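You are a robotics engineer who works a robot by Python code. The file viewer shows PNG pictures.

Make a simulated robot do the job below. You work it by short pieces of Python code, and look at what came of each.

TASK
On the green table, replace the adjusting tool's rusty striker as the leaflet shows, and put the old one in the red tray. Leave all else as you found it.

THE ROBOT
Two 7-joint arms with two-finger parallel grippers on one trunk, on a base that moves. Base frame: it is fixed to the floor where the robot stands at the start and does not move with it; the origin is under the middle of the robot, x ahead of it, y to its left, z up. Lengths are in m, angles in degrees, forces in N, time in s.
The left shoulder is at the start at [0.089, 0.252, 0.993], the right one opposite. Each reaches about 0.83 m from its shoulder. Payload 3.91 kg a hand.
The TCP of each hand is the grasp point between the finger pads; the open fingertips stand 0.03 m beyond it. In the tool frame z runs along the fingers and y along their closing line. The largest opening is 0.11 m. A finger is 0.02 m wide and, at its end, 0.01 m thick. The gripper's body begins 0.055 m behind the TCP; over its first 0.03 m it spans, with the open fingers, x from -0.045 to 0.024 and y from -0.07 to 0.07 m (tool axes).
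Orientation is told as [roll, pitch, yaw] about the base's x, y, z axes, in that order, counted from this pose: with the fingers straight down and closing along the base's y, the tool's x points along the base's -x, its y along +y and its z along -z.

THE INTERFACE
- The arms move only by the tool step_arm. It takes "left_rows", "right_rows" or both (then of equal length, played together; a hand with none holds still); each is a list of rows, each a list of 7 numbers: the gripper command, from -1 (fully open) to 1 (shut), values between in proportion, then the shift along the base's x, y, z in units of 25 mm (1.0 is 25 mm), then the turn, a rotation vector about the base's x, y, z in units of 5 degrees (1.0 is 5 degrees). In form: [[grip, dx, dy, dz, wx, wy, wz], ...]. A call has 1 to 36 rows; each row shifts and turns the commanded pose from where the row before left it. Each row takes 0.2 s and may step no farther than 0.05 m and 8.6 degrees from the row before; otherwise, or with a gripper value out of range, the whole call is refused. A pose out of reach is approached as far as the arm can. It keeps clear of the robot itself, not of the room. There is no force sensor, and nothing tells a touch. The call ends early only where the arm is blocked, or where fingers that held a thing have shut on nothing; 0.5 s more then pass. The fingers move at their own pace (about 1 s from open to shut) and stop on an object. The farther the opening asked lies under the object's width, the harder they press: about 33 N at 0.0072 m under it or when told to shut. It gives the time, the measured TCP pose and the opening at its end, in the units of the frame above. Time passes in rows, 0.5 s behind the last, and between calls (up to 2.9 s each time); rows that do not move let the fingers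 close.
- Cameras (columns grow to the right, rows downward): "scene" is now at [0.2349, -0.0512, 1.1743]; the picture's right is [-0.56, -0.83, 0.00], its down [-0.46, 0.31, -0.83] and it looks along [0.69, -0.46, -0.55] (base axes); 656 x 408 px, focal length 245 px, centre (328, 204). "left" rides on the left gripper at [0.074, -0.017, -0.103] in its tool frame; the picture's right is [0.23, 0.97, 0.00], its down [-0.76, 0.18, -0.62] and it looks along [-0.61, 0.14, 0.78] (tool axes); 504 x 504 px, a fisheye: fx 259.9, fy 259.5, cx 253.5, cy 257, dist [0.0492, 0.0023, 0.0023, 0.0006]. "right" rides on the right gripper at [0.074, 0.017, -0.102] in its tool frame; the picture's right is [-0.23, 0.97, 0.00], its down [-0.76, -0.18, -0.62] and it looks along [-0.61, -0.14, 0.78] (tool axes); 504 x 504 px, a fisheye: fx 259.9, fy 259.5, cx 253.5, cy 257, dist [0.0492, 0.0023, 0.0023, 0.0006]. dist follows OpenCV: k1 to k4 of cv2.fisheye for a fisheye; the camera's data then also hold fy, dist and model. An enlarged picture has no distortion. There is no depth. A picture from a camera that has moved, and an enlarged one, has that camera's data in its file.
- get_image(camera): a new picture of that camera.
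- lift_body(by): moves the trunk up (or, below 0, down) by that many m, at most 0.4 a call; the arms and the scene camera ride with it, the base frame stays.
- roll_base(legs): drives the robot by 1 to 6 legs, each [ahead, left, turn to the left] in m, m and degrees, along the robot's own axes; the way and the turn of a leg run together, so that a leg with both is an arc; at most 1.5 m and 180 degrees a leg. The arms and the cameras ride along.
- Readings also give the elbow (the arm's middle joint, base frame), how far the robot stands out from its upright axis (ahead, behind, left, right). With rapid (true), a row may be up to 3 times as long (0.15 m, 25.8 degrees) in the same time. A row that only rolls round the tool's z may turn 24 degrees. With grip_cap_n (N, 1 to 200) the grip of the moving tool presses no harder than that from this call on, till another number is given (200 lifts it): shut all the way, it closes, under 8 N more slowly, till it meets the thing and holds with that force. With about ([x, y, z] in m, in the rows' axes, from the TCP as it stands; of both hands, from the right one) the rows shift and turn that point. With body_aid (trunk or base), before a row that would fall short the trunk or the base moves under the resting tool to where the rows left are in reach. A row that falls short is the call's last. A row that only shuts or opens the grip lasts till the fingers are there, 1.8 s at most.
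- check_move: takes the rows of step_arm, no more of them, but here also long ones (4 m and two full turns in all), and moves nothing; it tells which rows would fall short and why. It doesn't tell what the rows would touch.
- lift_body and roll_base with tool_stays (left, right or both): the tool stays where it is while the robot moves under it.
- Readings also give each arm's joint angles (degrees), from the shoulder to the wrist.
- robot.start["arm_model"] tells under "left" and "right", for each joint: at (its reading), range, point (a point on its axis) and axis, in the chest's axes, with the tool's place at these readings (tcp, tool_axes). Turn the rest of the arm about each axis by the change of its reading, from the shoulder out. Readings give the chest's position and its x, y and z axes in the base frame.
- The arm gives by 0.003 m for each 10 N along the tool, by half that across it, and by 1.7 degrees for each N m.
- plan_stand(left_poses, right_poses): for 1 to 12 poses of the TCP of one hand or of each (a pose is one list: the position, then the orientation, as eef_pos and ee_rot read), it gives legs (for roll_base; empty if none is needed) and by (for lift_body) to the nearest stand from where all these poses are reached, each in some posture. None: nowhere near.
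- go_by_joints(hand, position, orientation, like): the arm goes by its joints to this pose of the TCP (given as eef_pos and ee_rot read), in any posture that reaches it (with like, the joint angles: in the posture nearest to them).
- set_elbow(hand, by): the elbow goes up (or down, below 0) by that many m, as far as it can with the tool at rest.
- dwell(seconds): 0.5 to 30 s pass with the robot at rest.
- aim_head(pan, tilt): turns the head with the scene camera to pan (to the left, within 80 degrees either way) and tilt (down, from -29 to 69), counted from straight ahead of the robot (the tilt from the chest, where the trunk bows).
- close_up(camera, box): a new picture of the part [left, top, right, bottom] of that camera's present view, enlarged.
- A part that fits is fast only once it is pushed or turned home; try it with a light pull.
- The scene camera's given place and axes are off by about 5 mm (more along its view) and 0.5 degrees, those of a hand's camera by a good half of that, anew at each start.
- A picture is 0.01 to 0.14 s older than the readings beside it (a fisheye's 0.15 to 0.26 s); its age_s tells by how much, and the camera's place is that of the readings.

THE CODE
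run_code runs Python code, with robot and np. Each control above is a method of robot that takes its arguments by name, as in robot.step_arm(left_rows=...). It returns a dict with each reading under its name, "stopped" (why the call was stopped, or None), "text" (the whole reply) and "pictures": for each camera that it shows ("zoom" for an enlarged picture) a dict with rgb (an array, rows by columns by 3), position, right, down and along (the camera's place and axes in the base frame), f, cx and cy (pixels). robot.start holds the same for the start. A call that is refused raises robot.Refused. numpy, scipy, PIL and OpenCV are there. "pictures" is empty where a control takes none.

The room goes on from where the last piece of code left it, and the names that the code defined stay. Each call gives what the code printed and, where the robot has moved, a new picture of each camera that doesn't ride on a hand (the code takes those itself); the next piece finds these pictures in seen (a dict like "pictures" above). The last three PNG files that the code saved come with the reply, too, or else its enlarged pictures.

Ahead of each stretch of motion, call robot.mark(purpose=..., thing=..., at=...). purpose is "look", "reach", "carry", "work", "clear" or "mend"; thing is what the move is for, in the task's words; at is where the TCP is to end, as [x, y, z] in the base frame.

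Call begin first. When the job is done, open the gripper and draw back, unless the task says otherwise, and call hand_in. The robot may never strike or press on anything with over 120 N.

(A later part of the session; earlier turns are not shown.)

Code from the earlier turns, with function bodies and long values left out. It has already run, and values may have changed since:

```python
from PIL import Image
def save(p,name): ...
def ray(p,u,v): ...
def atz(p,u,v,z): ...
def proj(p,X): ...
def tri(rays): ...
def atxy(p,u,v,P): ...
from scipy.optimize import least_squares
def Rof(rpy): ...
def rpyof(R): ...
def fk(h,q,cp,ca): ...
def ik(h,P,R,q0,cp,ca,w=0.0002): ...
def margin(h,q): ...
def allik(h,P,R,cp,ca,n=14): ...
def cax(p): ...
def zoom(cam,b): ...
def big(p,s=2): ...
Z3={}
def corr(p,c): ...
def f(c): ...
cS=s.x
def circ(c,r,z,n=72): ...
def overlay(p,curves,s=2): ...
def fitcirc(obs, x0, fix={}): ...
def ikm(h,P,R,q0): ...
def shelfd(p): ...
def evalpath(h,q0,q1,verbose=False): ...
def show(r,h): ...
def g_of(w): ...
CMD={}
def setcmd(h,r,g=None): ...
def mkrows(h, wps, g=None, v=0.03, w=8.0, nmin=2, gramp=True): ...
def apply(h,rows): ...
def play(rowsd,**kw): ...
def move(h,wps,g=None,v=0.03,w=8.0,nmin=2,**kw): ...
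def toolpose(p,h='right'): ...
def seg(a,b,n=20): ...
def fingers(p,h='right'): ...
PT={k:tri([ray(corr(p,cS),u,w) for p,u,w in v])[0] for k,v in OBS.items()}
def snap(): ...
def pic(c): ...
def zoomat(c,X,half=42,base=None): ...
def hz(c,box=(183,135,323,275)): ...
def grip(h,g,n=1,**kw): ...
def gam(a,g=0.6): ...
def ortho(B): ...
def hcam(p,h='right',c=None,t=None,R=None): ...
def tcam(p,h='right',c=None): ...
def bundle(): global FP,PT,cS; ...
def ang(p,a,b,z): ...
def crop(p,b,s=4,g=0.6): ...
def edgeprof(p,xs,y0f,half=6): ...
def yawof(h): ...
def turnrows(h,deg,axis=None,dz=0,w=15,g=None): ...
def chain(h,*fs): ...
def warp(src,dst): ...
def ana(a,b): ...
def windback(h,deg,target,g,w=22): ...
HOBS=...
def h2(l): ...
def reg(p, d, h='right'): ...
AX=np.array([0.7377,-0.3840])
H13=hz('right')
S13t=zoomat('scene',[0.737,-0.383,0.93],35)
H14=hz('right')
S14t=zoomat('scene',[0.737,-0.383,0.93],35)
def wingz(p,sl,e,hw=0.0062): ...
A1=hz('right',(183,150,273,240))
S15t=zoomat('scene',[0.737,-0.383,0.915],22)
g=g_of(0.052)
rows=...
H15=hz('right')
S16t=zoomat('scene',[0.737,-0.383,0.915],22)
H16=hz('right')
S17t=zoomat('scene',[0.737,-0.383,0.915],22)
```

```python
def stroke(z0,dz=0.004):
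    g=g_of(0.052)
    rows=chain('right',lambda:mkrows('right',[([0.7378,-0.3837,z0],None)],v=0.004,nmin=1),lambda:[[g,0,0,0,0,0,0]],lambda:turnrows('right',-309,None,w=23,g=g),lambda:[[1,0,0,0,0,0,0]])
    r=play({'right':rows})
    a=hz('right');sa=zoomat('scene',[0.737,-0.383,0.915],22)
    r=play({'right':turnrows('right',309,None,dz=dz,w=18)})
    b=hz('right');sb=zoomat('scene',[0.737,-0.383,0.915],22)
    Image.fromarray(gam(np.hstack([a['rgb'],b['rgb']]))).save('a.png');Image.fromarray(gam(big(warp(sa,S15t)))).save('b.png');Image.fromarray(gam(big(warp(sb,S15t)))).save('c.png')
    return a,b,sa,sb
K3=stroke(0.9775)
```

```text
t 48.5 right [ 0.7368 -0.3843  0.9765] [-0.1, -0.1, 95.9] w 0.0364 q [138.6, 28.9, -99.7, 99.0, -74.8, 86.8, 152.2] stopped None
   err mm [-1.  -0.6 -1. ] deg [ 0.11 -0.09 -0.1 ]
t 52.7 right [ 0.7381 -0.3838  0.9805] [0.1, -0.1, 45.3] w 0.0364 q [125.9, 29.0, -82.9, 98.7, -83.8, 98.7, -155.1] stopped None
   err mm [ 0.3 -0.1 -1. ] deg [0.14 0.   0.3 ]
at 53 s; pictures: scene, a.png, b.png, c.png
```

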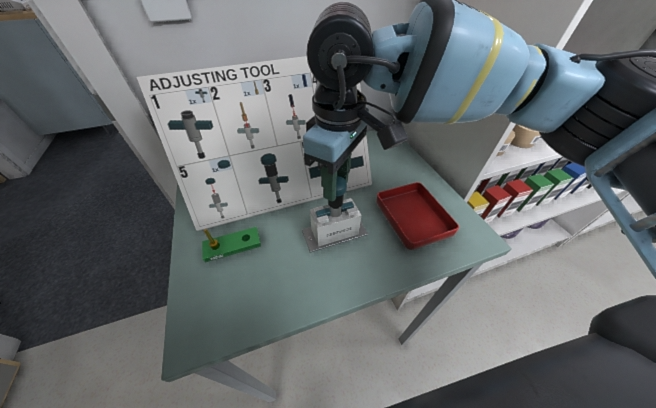

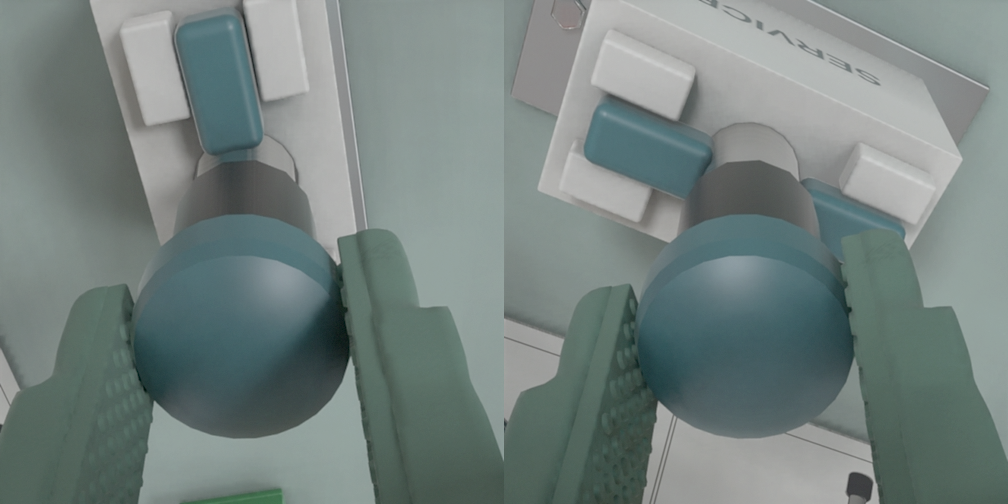

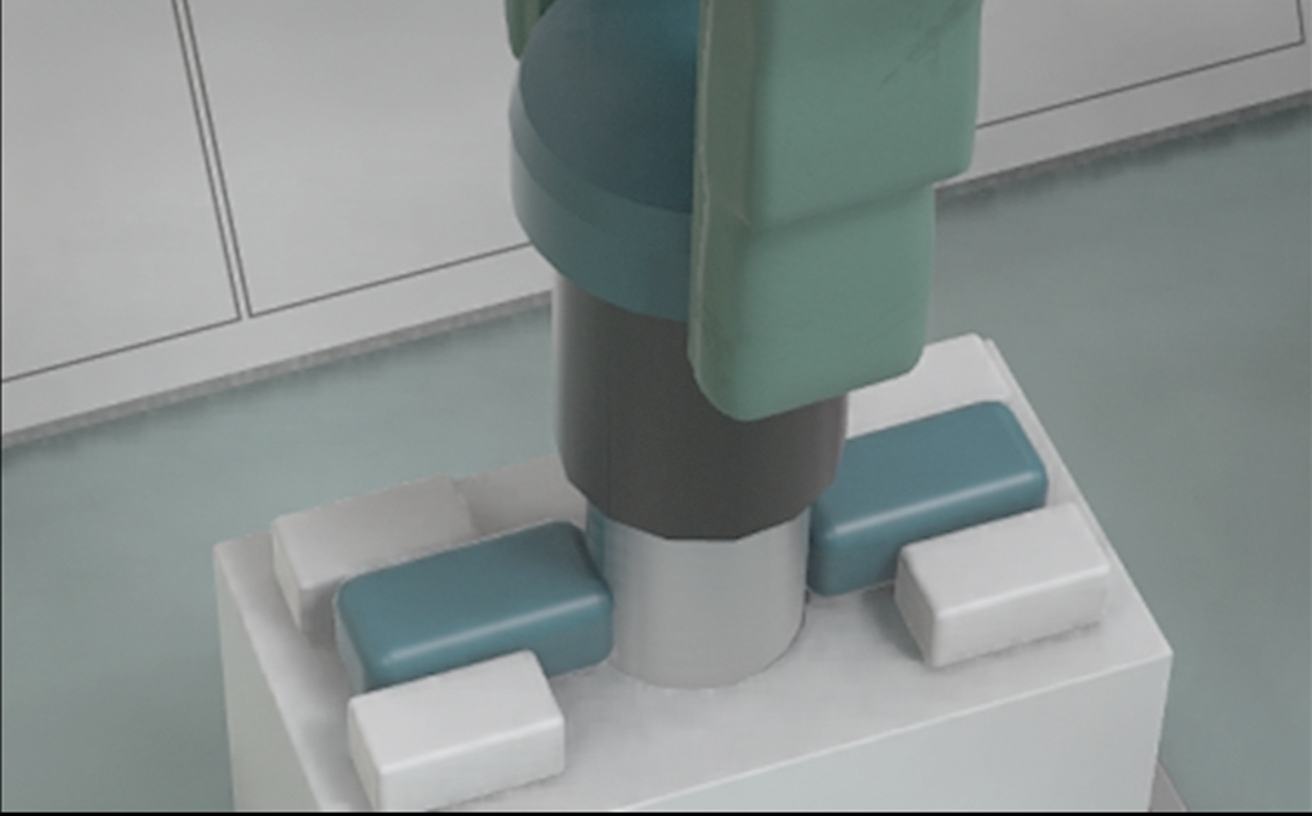

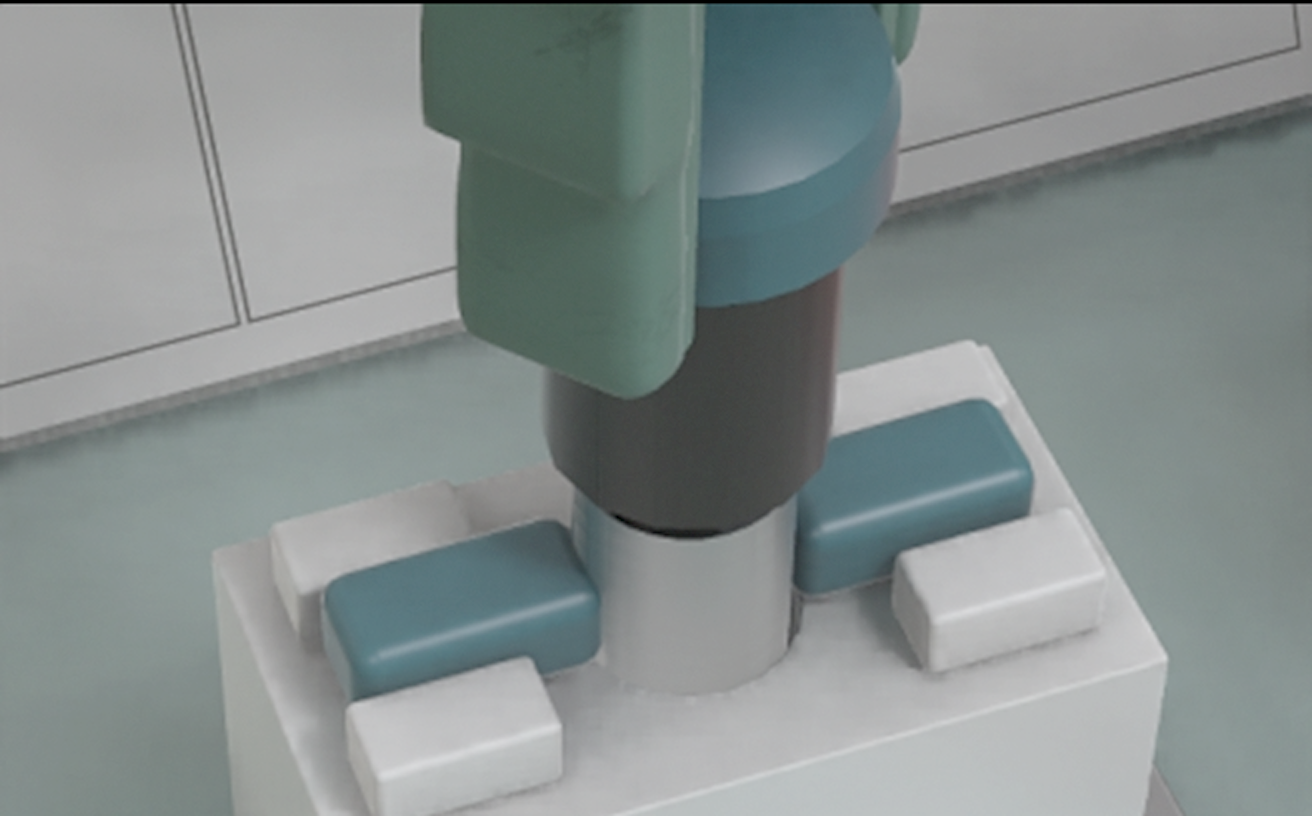

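```python
K4=stroke(0.979,0.0045)
```

```text
t 57.5 right [ 0.7386 -0.3844  0.9782] [-0.2, 0.0, 96.0] w 0.0369 q [138.2, 29.0, -99.0, 99.0, -75.1, 87.2, 152.1] stopped None
   err mm [ 0.8 -0.7 -0.8] deg [ 0.02 -0.2  -0.  ]
t 61.9 right [ 0.7373 -0.3827  0.9816] [0.2, -0.1, 45.0] w 0.0369 q [125.4, 29.0, -82.1, 98.6, -84.1, 99.3, -154.9] stopped None
   err mm [-0.5  1.  -1.9] deg [0.21 0.07 0.  ]
at 62 s; pictures: scene, a.png, b.png, c.png
```

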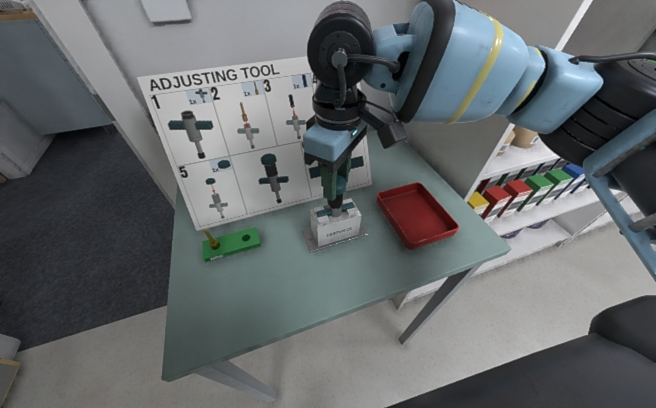

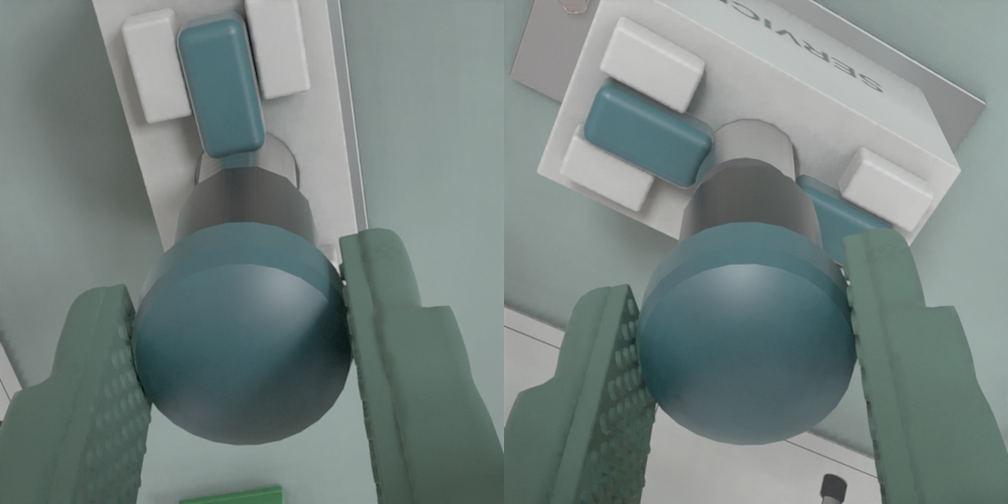

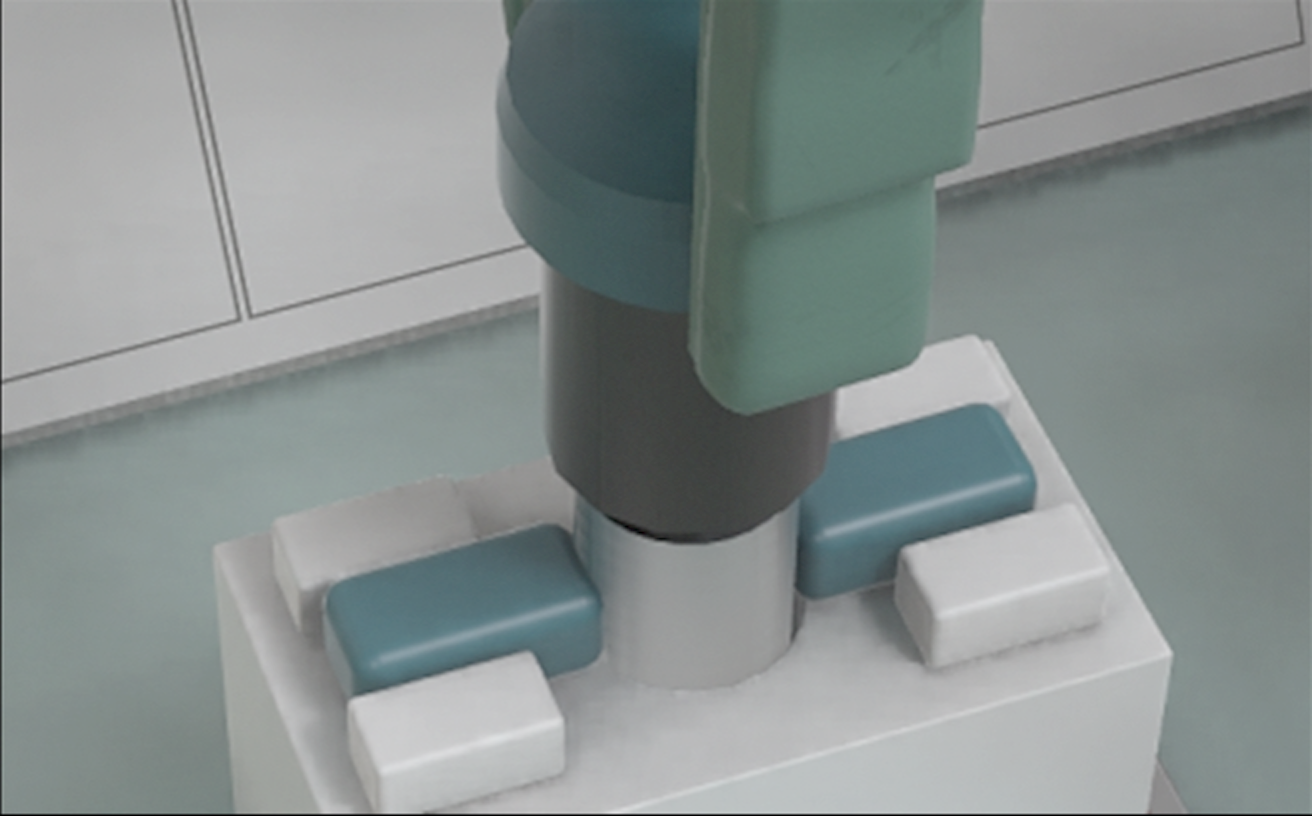

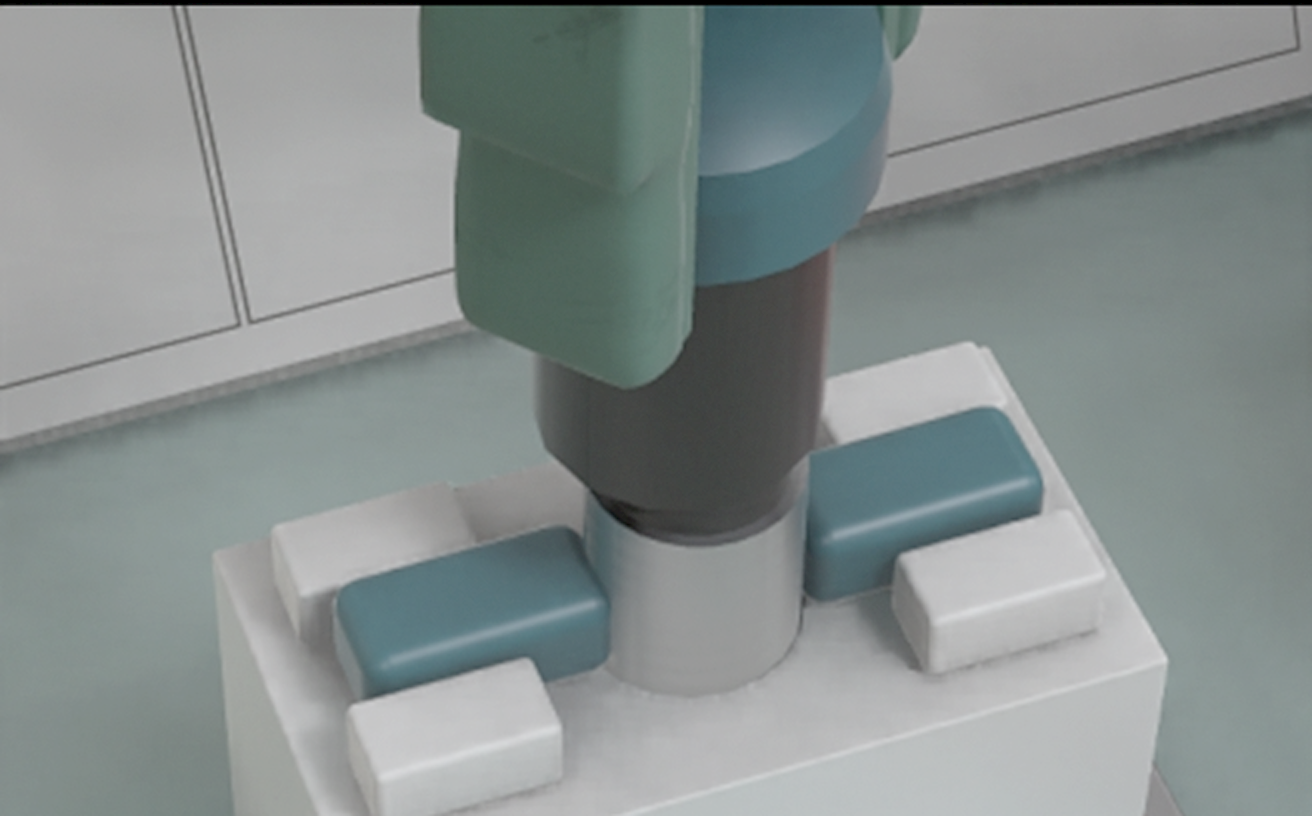

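```python
PARK=np.array([0.645,-0.44])
robot.mark(purpose='carry',thing='black sleeve with its teal cap, to the table',at=[0.645,-0.44,0.885])
r=move('right',[([0.7376,-0.3848,0.988],None)],v=0.003)
B1=hz('right');sb=zoomat('scene',[0.737,-0.383,0.915],22)
Image.fromarray(gam(big(B1))).save('a.png');Image.fromarray(gam(big(warp(sb,S15t)))).save('c.png')
```

```text
t 62.7 right [ 0.737  -0.3844  0.9861] [0.1, -0.2, 45.2] w 0.0369 q [125.8, 29.2, -81.8, 98.8, -83.7, 99.6, -154.9] stopped None
   err mm [-0.6  0.4 -1.9] deg [ 0.21 -0.07  0.2 ]
at 63 s; pictures: scene, a.png, c.png
```

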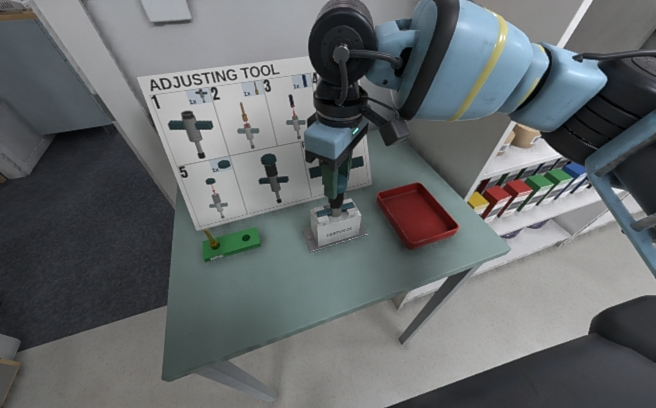

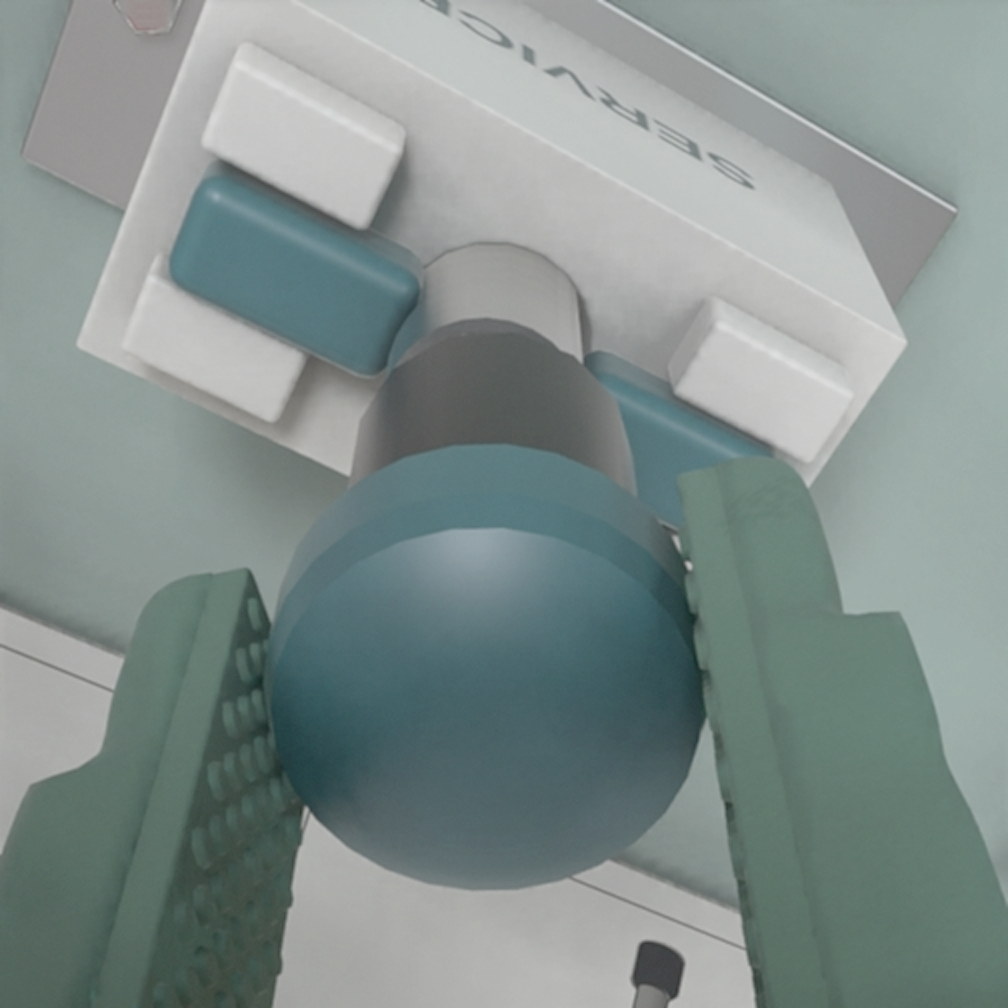

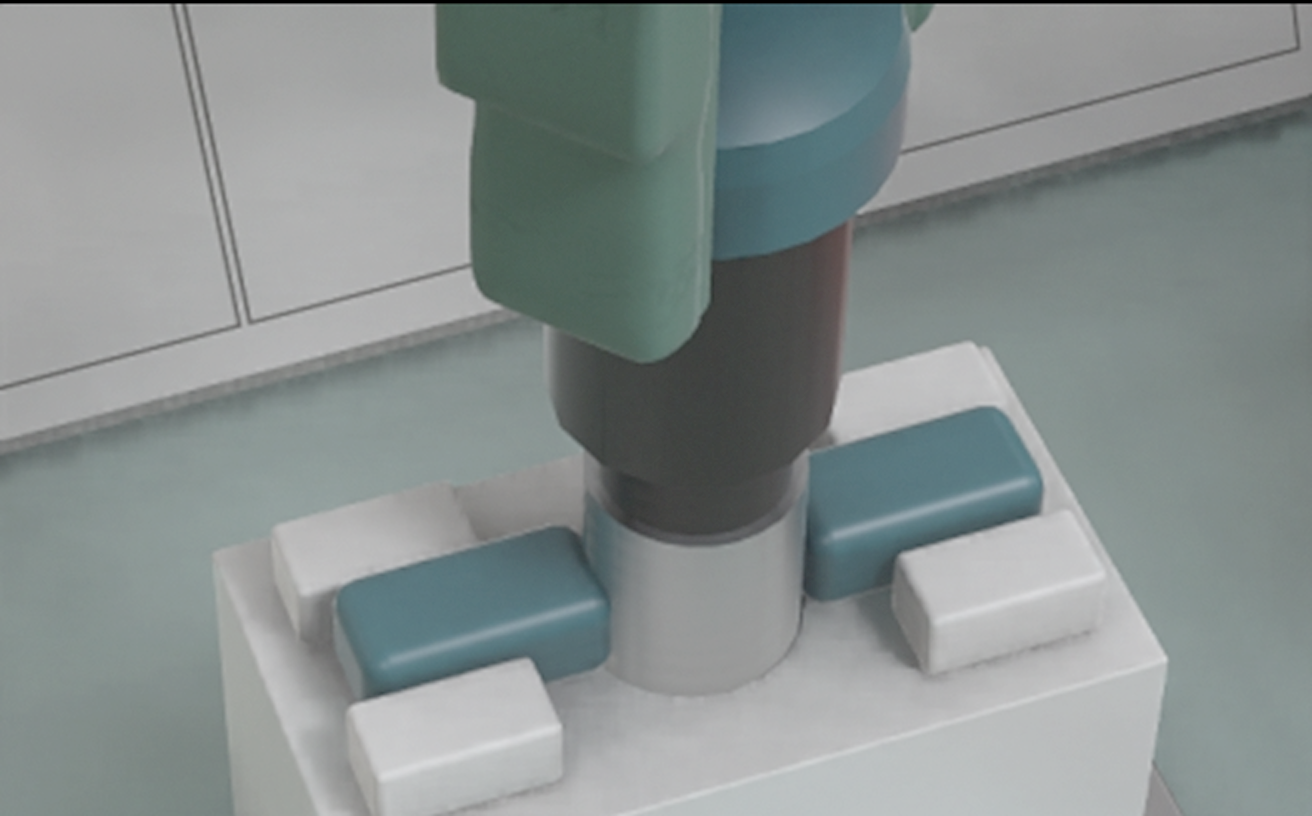

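```python
r=move('right',[([0.7376,-0.3846,1.03],None)],v=0.012)
B2=hz('right',(178,110,328,260));S18=zoomat('scene',[0.737,-0.383,0.94],32)
Image.fromarray(gam(big(B2))).save('a.png');Image.fromarray(gam(big(S18))).save('c.png')
```

```text
t 64.3 right [ 0.7366 -0.3839  1.0282] [0.1, -0.1, 45.2] w 0.0369 q [129.3, 28.1, -79.3, 96.3, -80.4, 103.5, -155.4] stopped None
   err mm [-1.   0.7 -1.8] deg [0.14 0.   0.2 ]
at 64 s; pictures: scene, a.png, c.png
```

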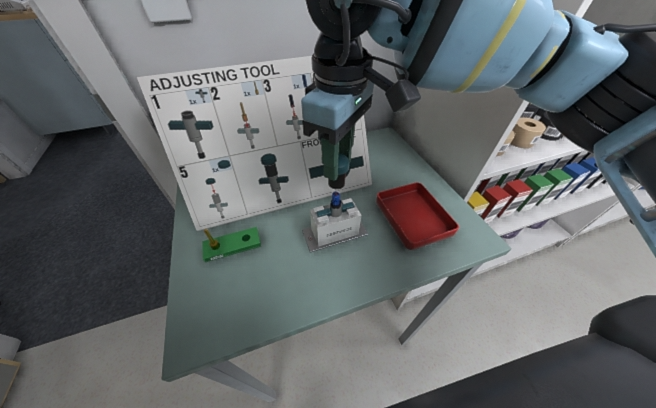

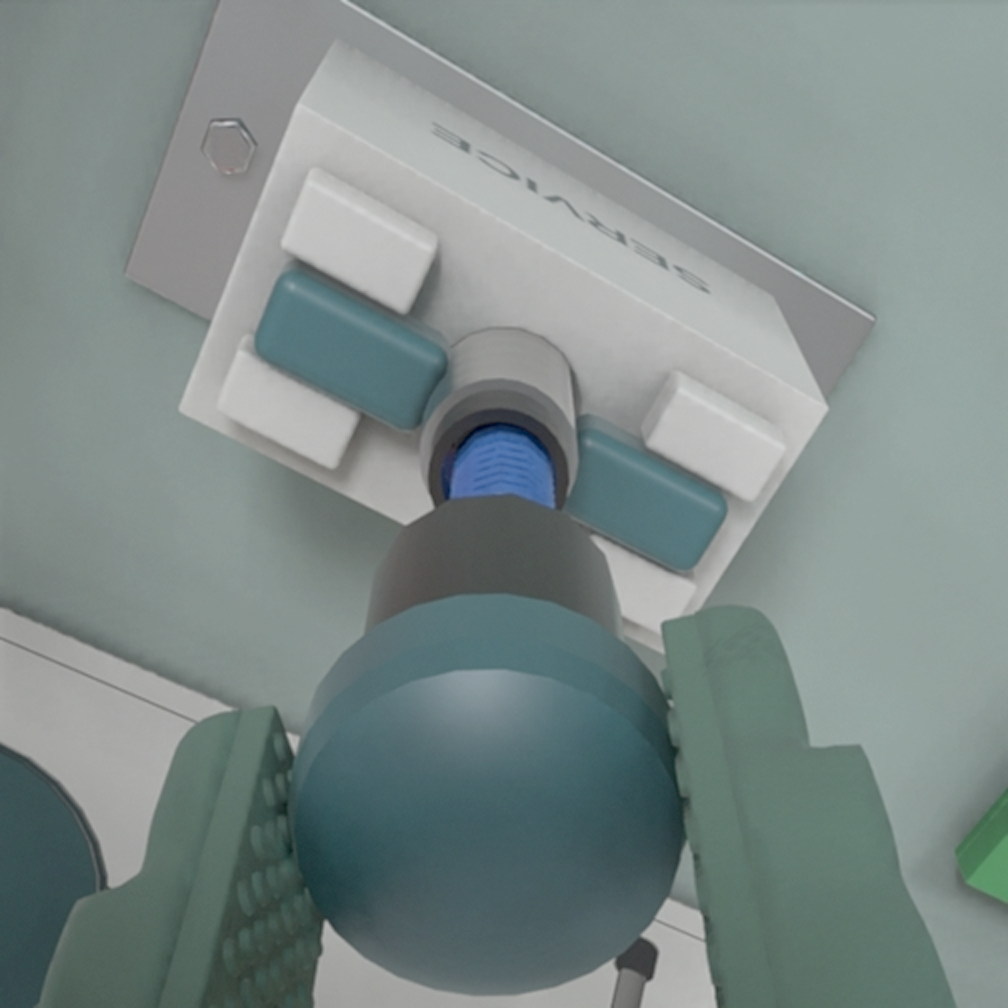

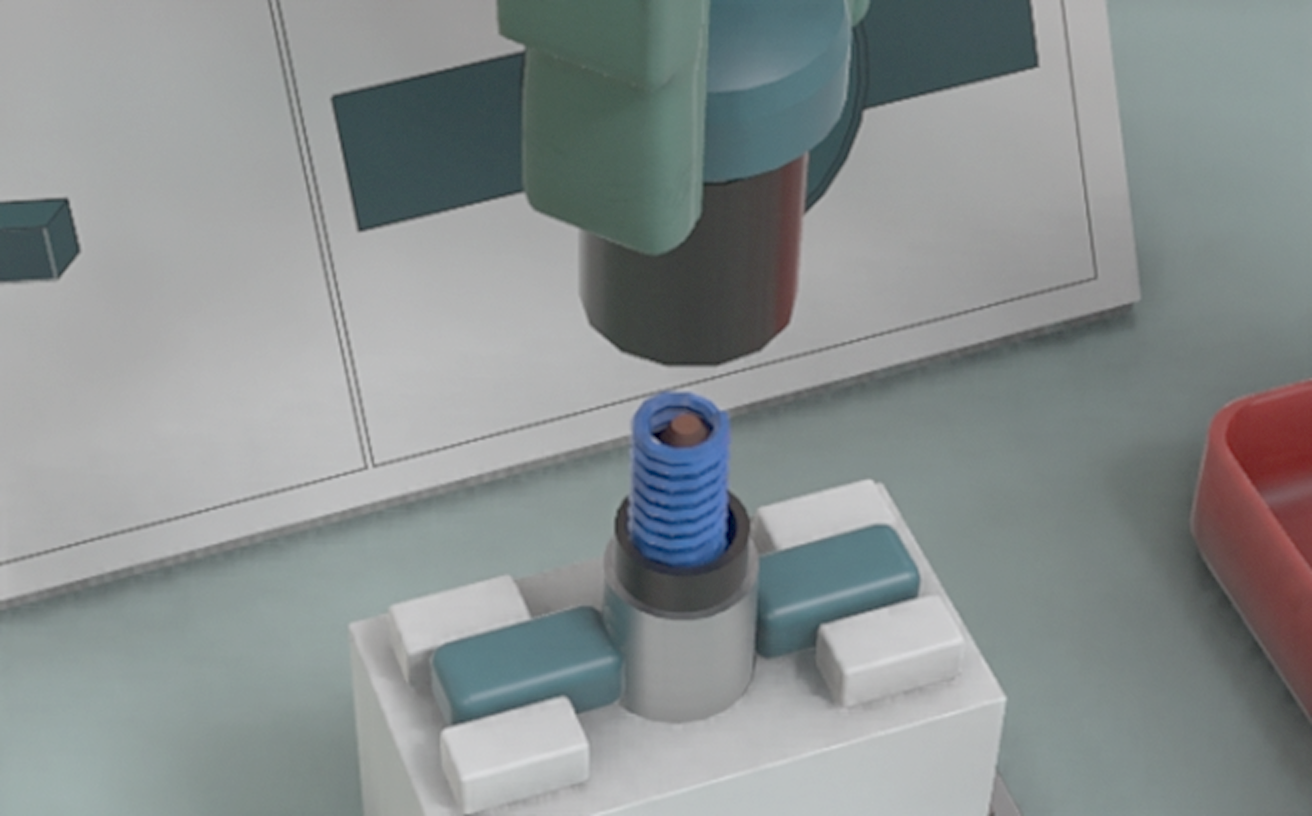

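```python
HOBS+=[(H13,dict(blk_bl=(77,457),pl_bl=(42,324),blk_fr=(927,283),pl_fr=(980,64))),(H14,dict(blk_br=(64,362),pl_br=(13,168),blk_fl=(924,349),pl_fl=(975,211))),
(B2,dict(blk_br=(179,409),pl_br=(126,274),blk_fl=(829,407),pl_fl=(874,320),blk_fr=(301,104)))]
bundle()
qB,tB=reg(B2,HOBS[-1][1]);print('tcp',tB)
def sreg(p,d):
    def cam(e):
        q=corr(p,cS);q['position']=q['position']+e;return q
    s=least_squares(lambda e:np.r_[np.concatenate([(proj(cam(e),PT[k])*2-uv)/1.5 for k,uv in d.items()]),e/0.0007],np.zeros(3),x_scale=0.001);return cam(s.x)
sB=sreg(S18,dict(blk_bl=(349,624),blk_fr=(1005,697)))
print('sleeve bottom',fitcirc([(qB,h2([(380,563),(413,520),(466,496),(525,496),(578,521),(610,565)])),(sB,h2([(589,325),(622,352),(668,366),(717,365),(761,350),(790,323)]))],[0.738,-0.384,0.965,0.0147]))
print('cap low',fitcirc([(qB,h2([(346,650),(382,621),(425,602),(472,593),(520,595),(566,606),(606,626),(640,656)])),(sB,h2([(715,182),(770,172),(808,152),(835,125)]))],[0.738,-0.384,1.0,0.0187]))
print('neck top',fitcirc([(qB,h2([(428,475),(445,432),(497,407),(550,428),(568,475)])),(sB,h2([(615,525),(635,560),(683,574),(730,560),(750,525),(740,500)]))],[0.738,-0.384,0.918,0.01]))
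print('neck in',fitcirc([(qB,h2([(441,478),(455,441),(498,422),(540,438),(556,478)])),(sB,h2([(737,525),(722,553),(683,565),(642,551)]))],[0.738,-0.384,0.918,0.008]))
print('shoulder',fitcirc([(qB,h2([(419,455),(440,402),(498,378),(556,400),(579,455)])),(sB,h2([(604,560),(625,603),(682,620),(738,602),(758,560)]))],[0.738,-0.384,0.908,0.0115]))
print('spring top',atxy(sB,681/2,425/2,AX),'striker',atxy(sB,685/2,422/2,AX),97/2/sB['f']*np.dot(np.r_[AX,0.937]-sB['position'],sB['along']))
```

```text
cS [-0.0035 -0.0009  0.0014  0.0002  0.0011  0.0047] cH [ 0.0022  0.0012 -0.0023  0.0064  0.0001 -0.0013] fp [0.0097 0.0007 0.004  0.0301] rms 1.1846682398665362
[[ -1.4   1.1  -0.1   2.1   1.9   5.4]
 [ -1.   -1.4   0.3  -1.6   0.8   0.7]
 [ -0.5   0.4  -0.1   0.3   0.4   0.3]
 [ -0.6  -0.6   0.3  -0.5   0.4   0.2]
 [  0.8   0.7   0.2   0.4  -1.1   0.1]
 [  0.   -0.1  -0.1  -0.4  -0.1   5.1]
 [  0.7   0.6  -0.2   0.3  -0.5  -0.3]
 [  0.2  -0.4   0.   -0.3  -0.2   0. ]
 [  2.    1.7  -0.3   0.5  -0.7  -0.4]
 [ -0.2  -0.1   0.1  -0.6   0.4 -15.6]
 [  0.7  -0.1   0.4   0.4  -0.2  -6.3]
 [ -0.1  -2.2  -0.6  -0.8   0.2  -0.2]]
blk_fl [ 0.7105 -0.3408  0.8856]
blk_fr [ 0.7172 -0.4301  0.8849]
blk_bl [ 0.7566 -0.337   0.8862]
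pl_fl [ 0.7034 -0.3216  0.8209]
pl_fr [ 0.7133 -0.4505  0.82  ]
pl_bl [ 0.7612 -0.3167  0.8217]
bolt [ 0.7335 -0.3285  0.8243]
g_bl [ 0.7796 -0.1151  0.8322]
g_br [ 0.7877 -0.2242  0.8313]
g_fl [ 0.7366 -0.1182  0.832 ]
g_fr [ 0.7442 -0.2274  0.8316]
tip [ 0.7598 -0.1414  0.8883]
hole [ 0.7641 -0.201   0.8321]
shoulder [ 0.7599 -0.1413  0.8442]
pl_br [ 0.7718 -0.4459  0.8206]
blk_br [ 0.7645 -0.4267  0.8858]
centre [ 0.7372 -0.3836  0.8856] [ 0.7374 -0.3837  0.8208]
tcp [ 0.7365 -0.3859  1.0275]
sleeve bottom (array([ 0.7381, -0.3843,  0.962 ,  0.015 ]), array([-0.09,  0.09,  0.03,  0.08,  0.12, -0.17,  0.06,  0.05, -0.02,
       -0.09, -0.01, -0.04]))
cap low (array([ 0.7382, -0.3845,  0.9977,  0.019 ]), array([-0.01,  0.04,  0.01, -0.01, -0.07,  0.01,  0.05, -0.01, -0.05,
        0.1 , -0.04, -0.01]))
neck top (array([ 0.7378, -0.3843,  0.9154,  0.0098]), array([ 0.1 , -0.27, -0.33, -0.01,  0.07, -0.16,  0.08,  0.07,  0.15,
        0.22,  0.07]))
neck in (array([ 0.738 , -0.3842,  0.9154,  0.0081]), array([ 0.05, -0.23, -0.43, -0.08,  0.14,  0.25,  0.32,  0.17, -0.19]))
shoulder (array([ 0.7379, -0.3842,  0.9071,  0.0115]), array([ 0.15, -0.14, -0.48, -0.04,  0.27, -0.31,  0.1 ,  0.05,  0.19,
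        0.2 ]))
spring top [ 0.7378 -0.3838  0.9362] striker [ 0.7376 -0.3843  0.9368] 0.013689643349617305
at 64 s; pictures: none, as the robot has not moved
```

```python
B3=hz('right',(178,110,328,260));S19=zoomat('scene',[0.737,-0.383,0.94],32)
print(B2['position'],B3['position'],B2.get('age_s'),B3.get('age_s'))
Image.fromarray(big(ana(B2['rgb'],B3['rgb']))).save('a.png');Image.fromarray(gam(big(B3))).save('b.png');Image.fromarray(gam(big(S19))).save('c.png')
rr_=robot.get_image(camera='right');print(rr_.keys(),rr_['text'])
```

```text
[ 0.6735 -0.4239  1.1306] [ 0.6735 -0.4239  1.1306] 0.205 0.205
dict_keys(['stopped', 'text', 'taken', 'pictures']) taken
at 64 s; pictures: a.png, b.png, c.png
```

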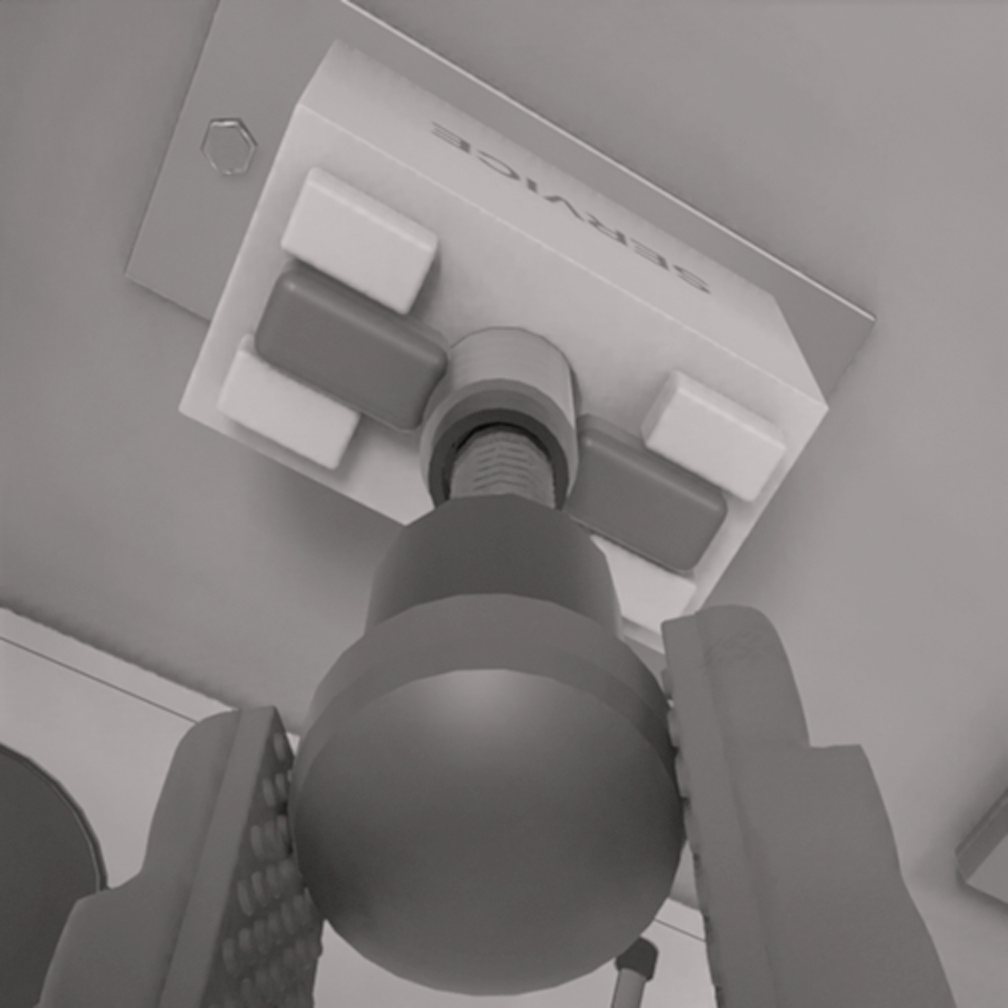

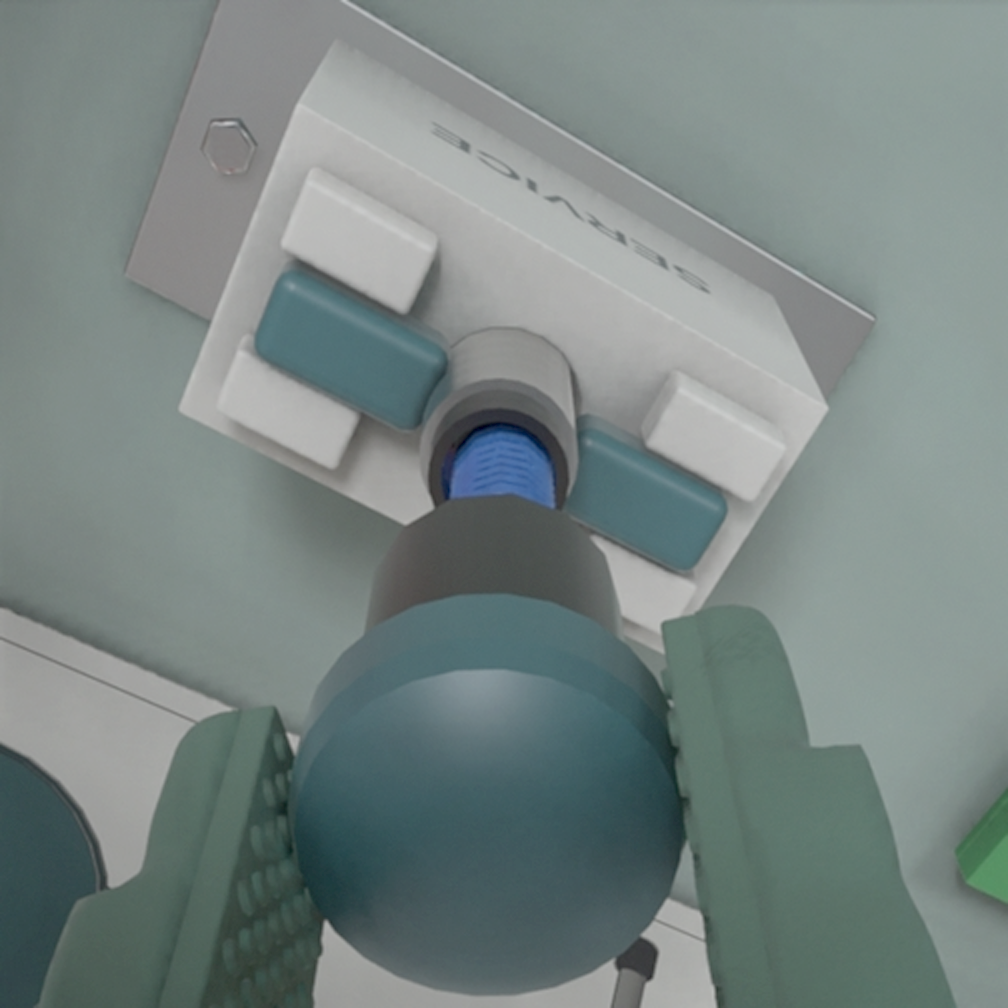

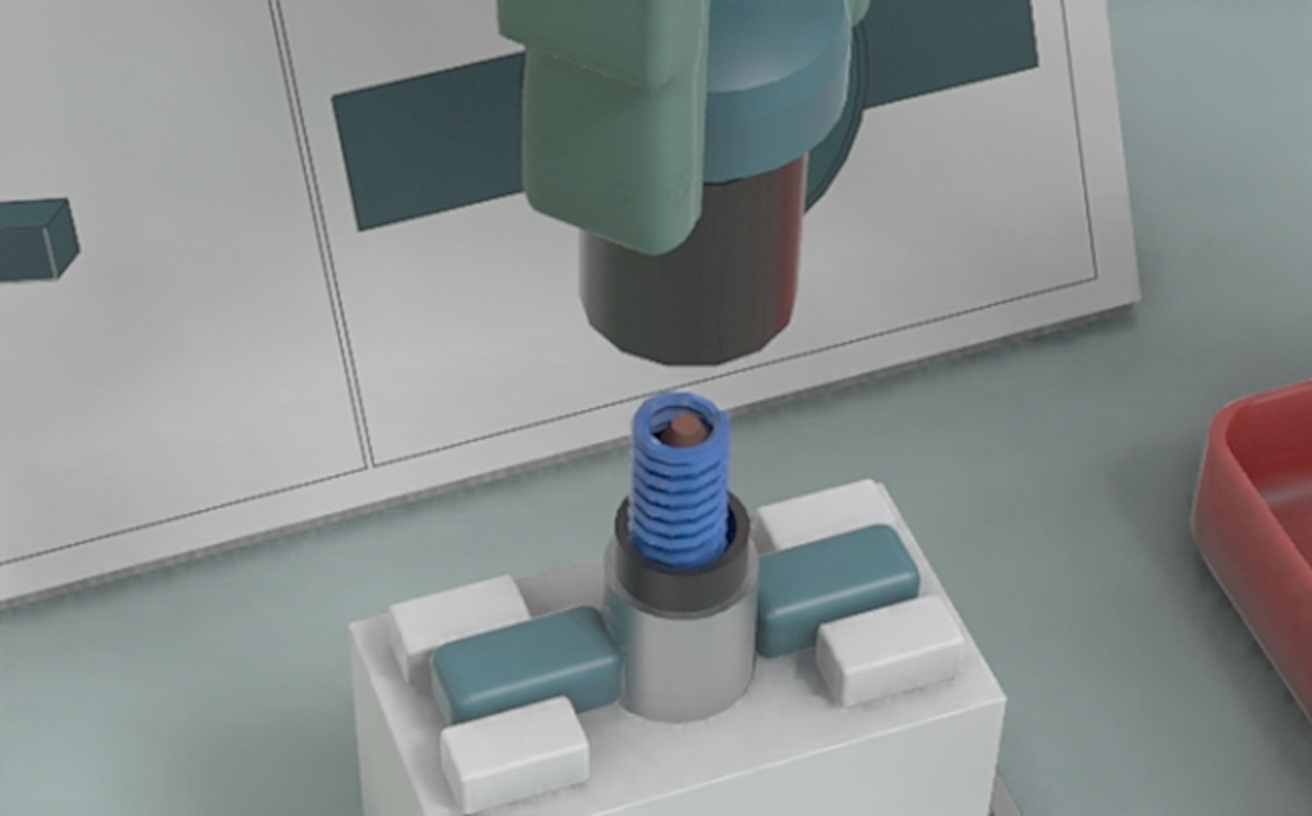

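```python
def bez(pts,n=12,o0=None,o1=None):
    pts=np.array(pts,float);out=[]
    for t in np.linspace(0,1,n+1)[1:]:
        q=pts.copy()
        while len(q)>1: q=q[:-1]*(1-t)+q[1:]*t
        s=t*t*(3-2*t)
        out.append((q[0],None if o1 is None else list(np.array(o0)*(1-s)+np.array(o1)*s)))
    return out
p0=CMD['right']['p'].copy()
rows=chain('right',lambda:mkrows('right',bez([p0,[0.645,-0.44,1.03],[0.645,-0.44,0.97],[0.645,-0.44,0.896]]),v=0.025),lambda:mkrows('right',[([0.645,-0.44,0.8855],None)],v=0.004))
print(robot.check_move(right_rows=rows)['text'],len(rows))
r=play({'right':rows})
B4=hz('right',(178,110,328,260));S20=zoomat('scene',[0.645,-0.44,0.85],35)
Image.fromarray(gam(big(B4))).save('a.png');Image.fromarray(gam(big(S20))).save('c.png')
```

```text
every row is in reach 14
t 67.4 right [ 0.6448 -0.4397  0.8854] [0.1, -0.2, 45.2] w 0.0369 q [115.7, 44.9, -86.8, 124.6, -93.0, 91.5, -145.8] stopped None
   err mm [-0.2  0.3 -0.1] deg [ 0.21 -0.07  0.2 ]
at 67 s; pictures: scene, a.png, c.png
```

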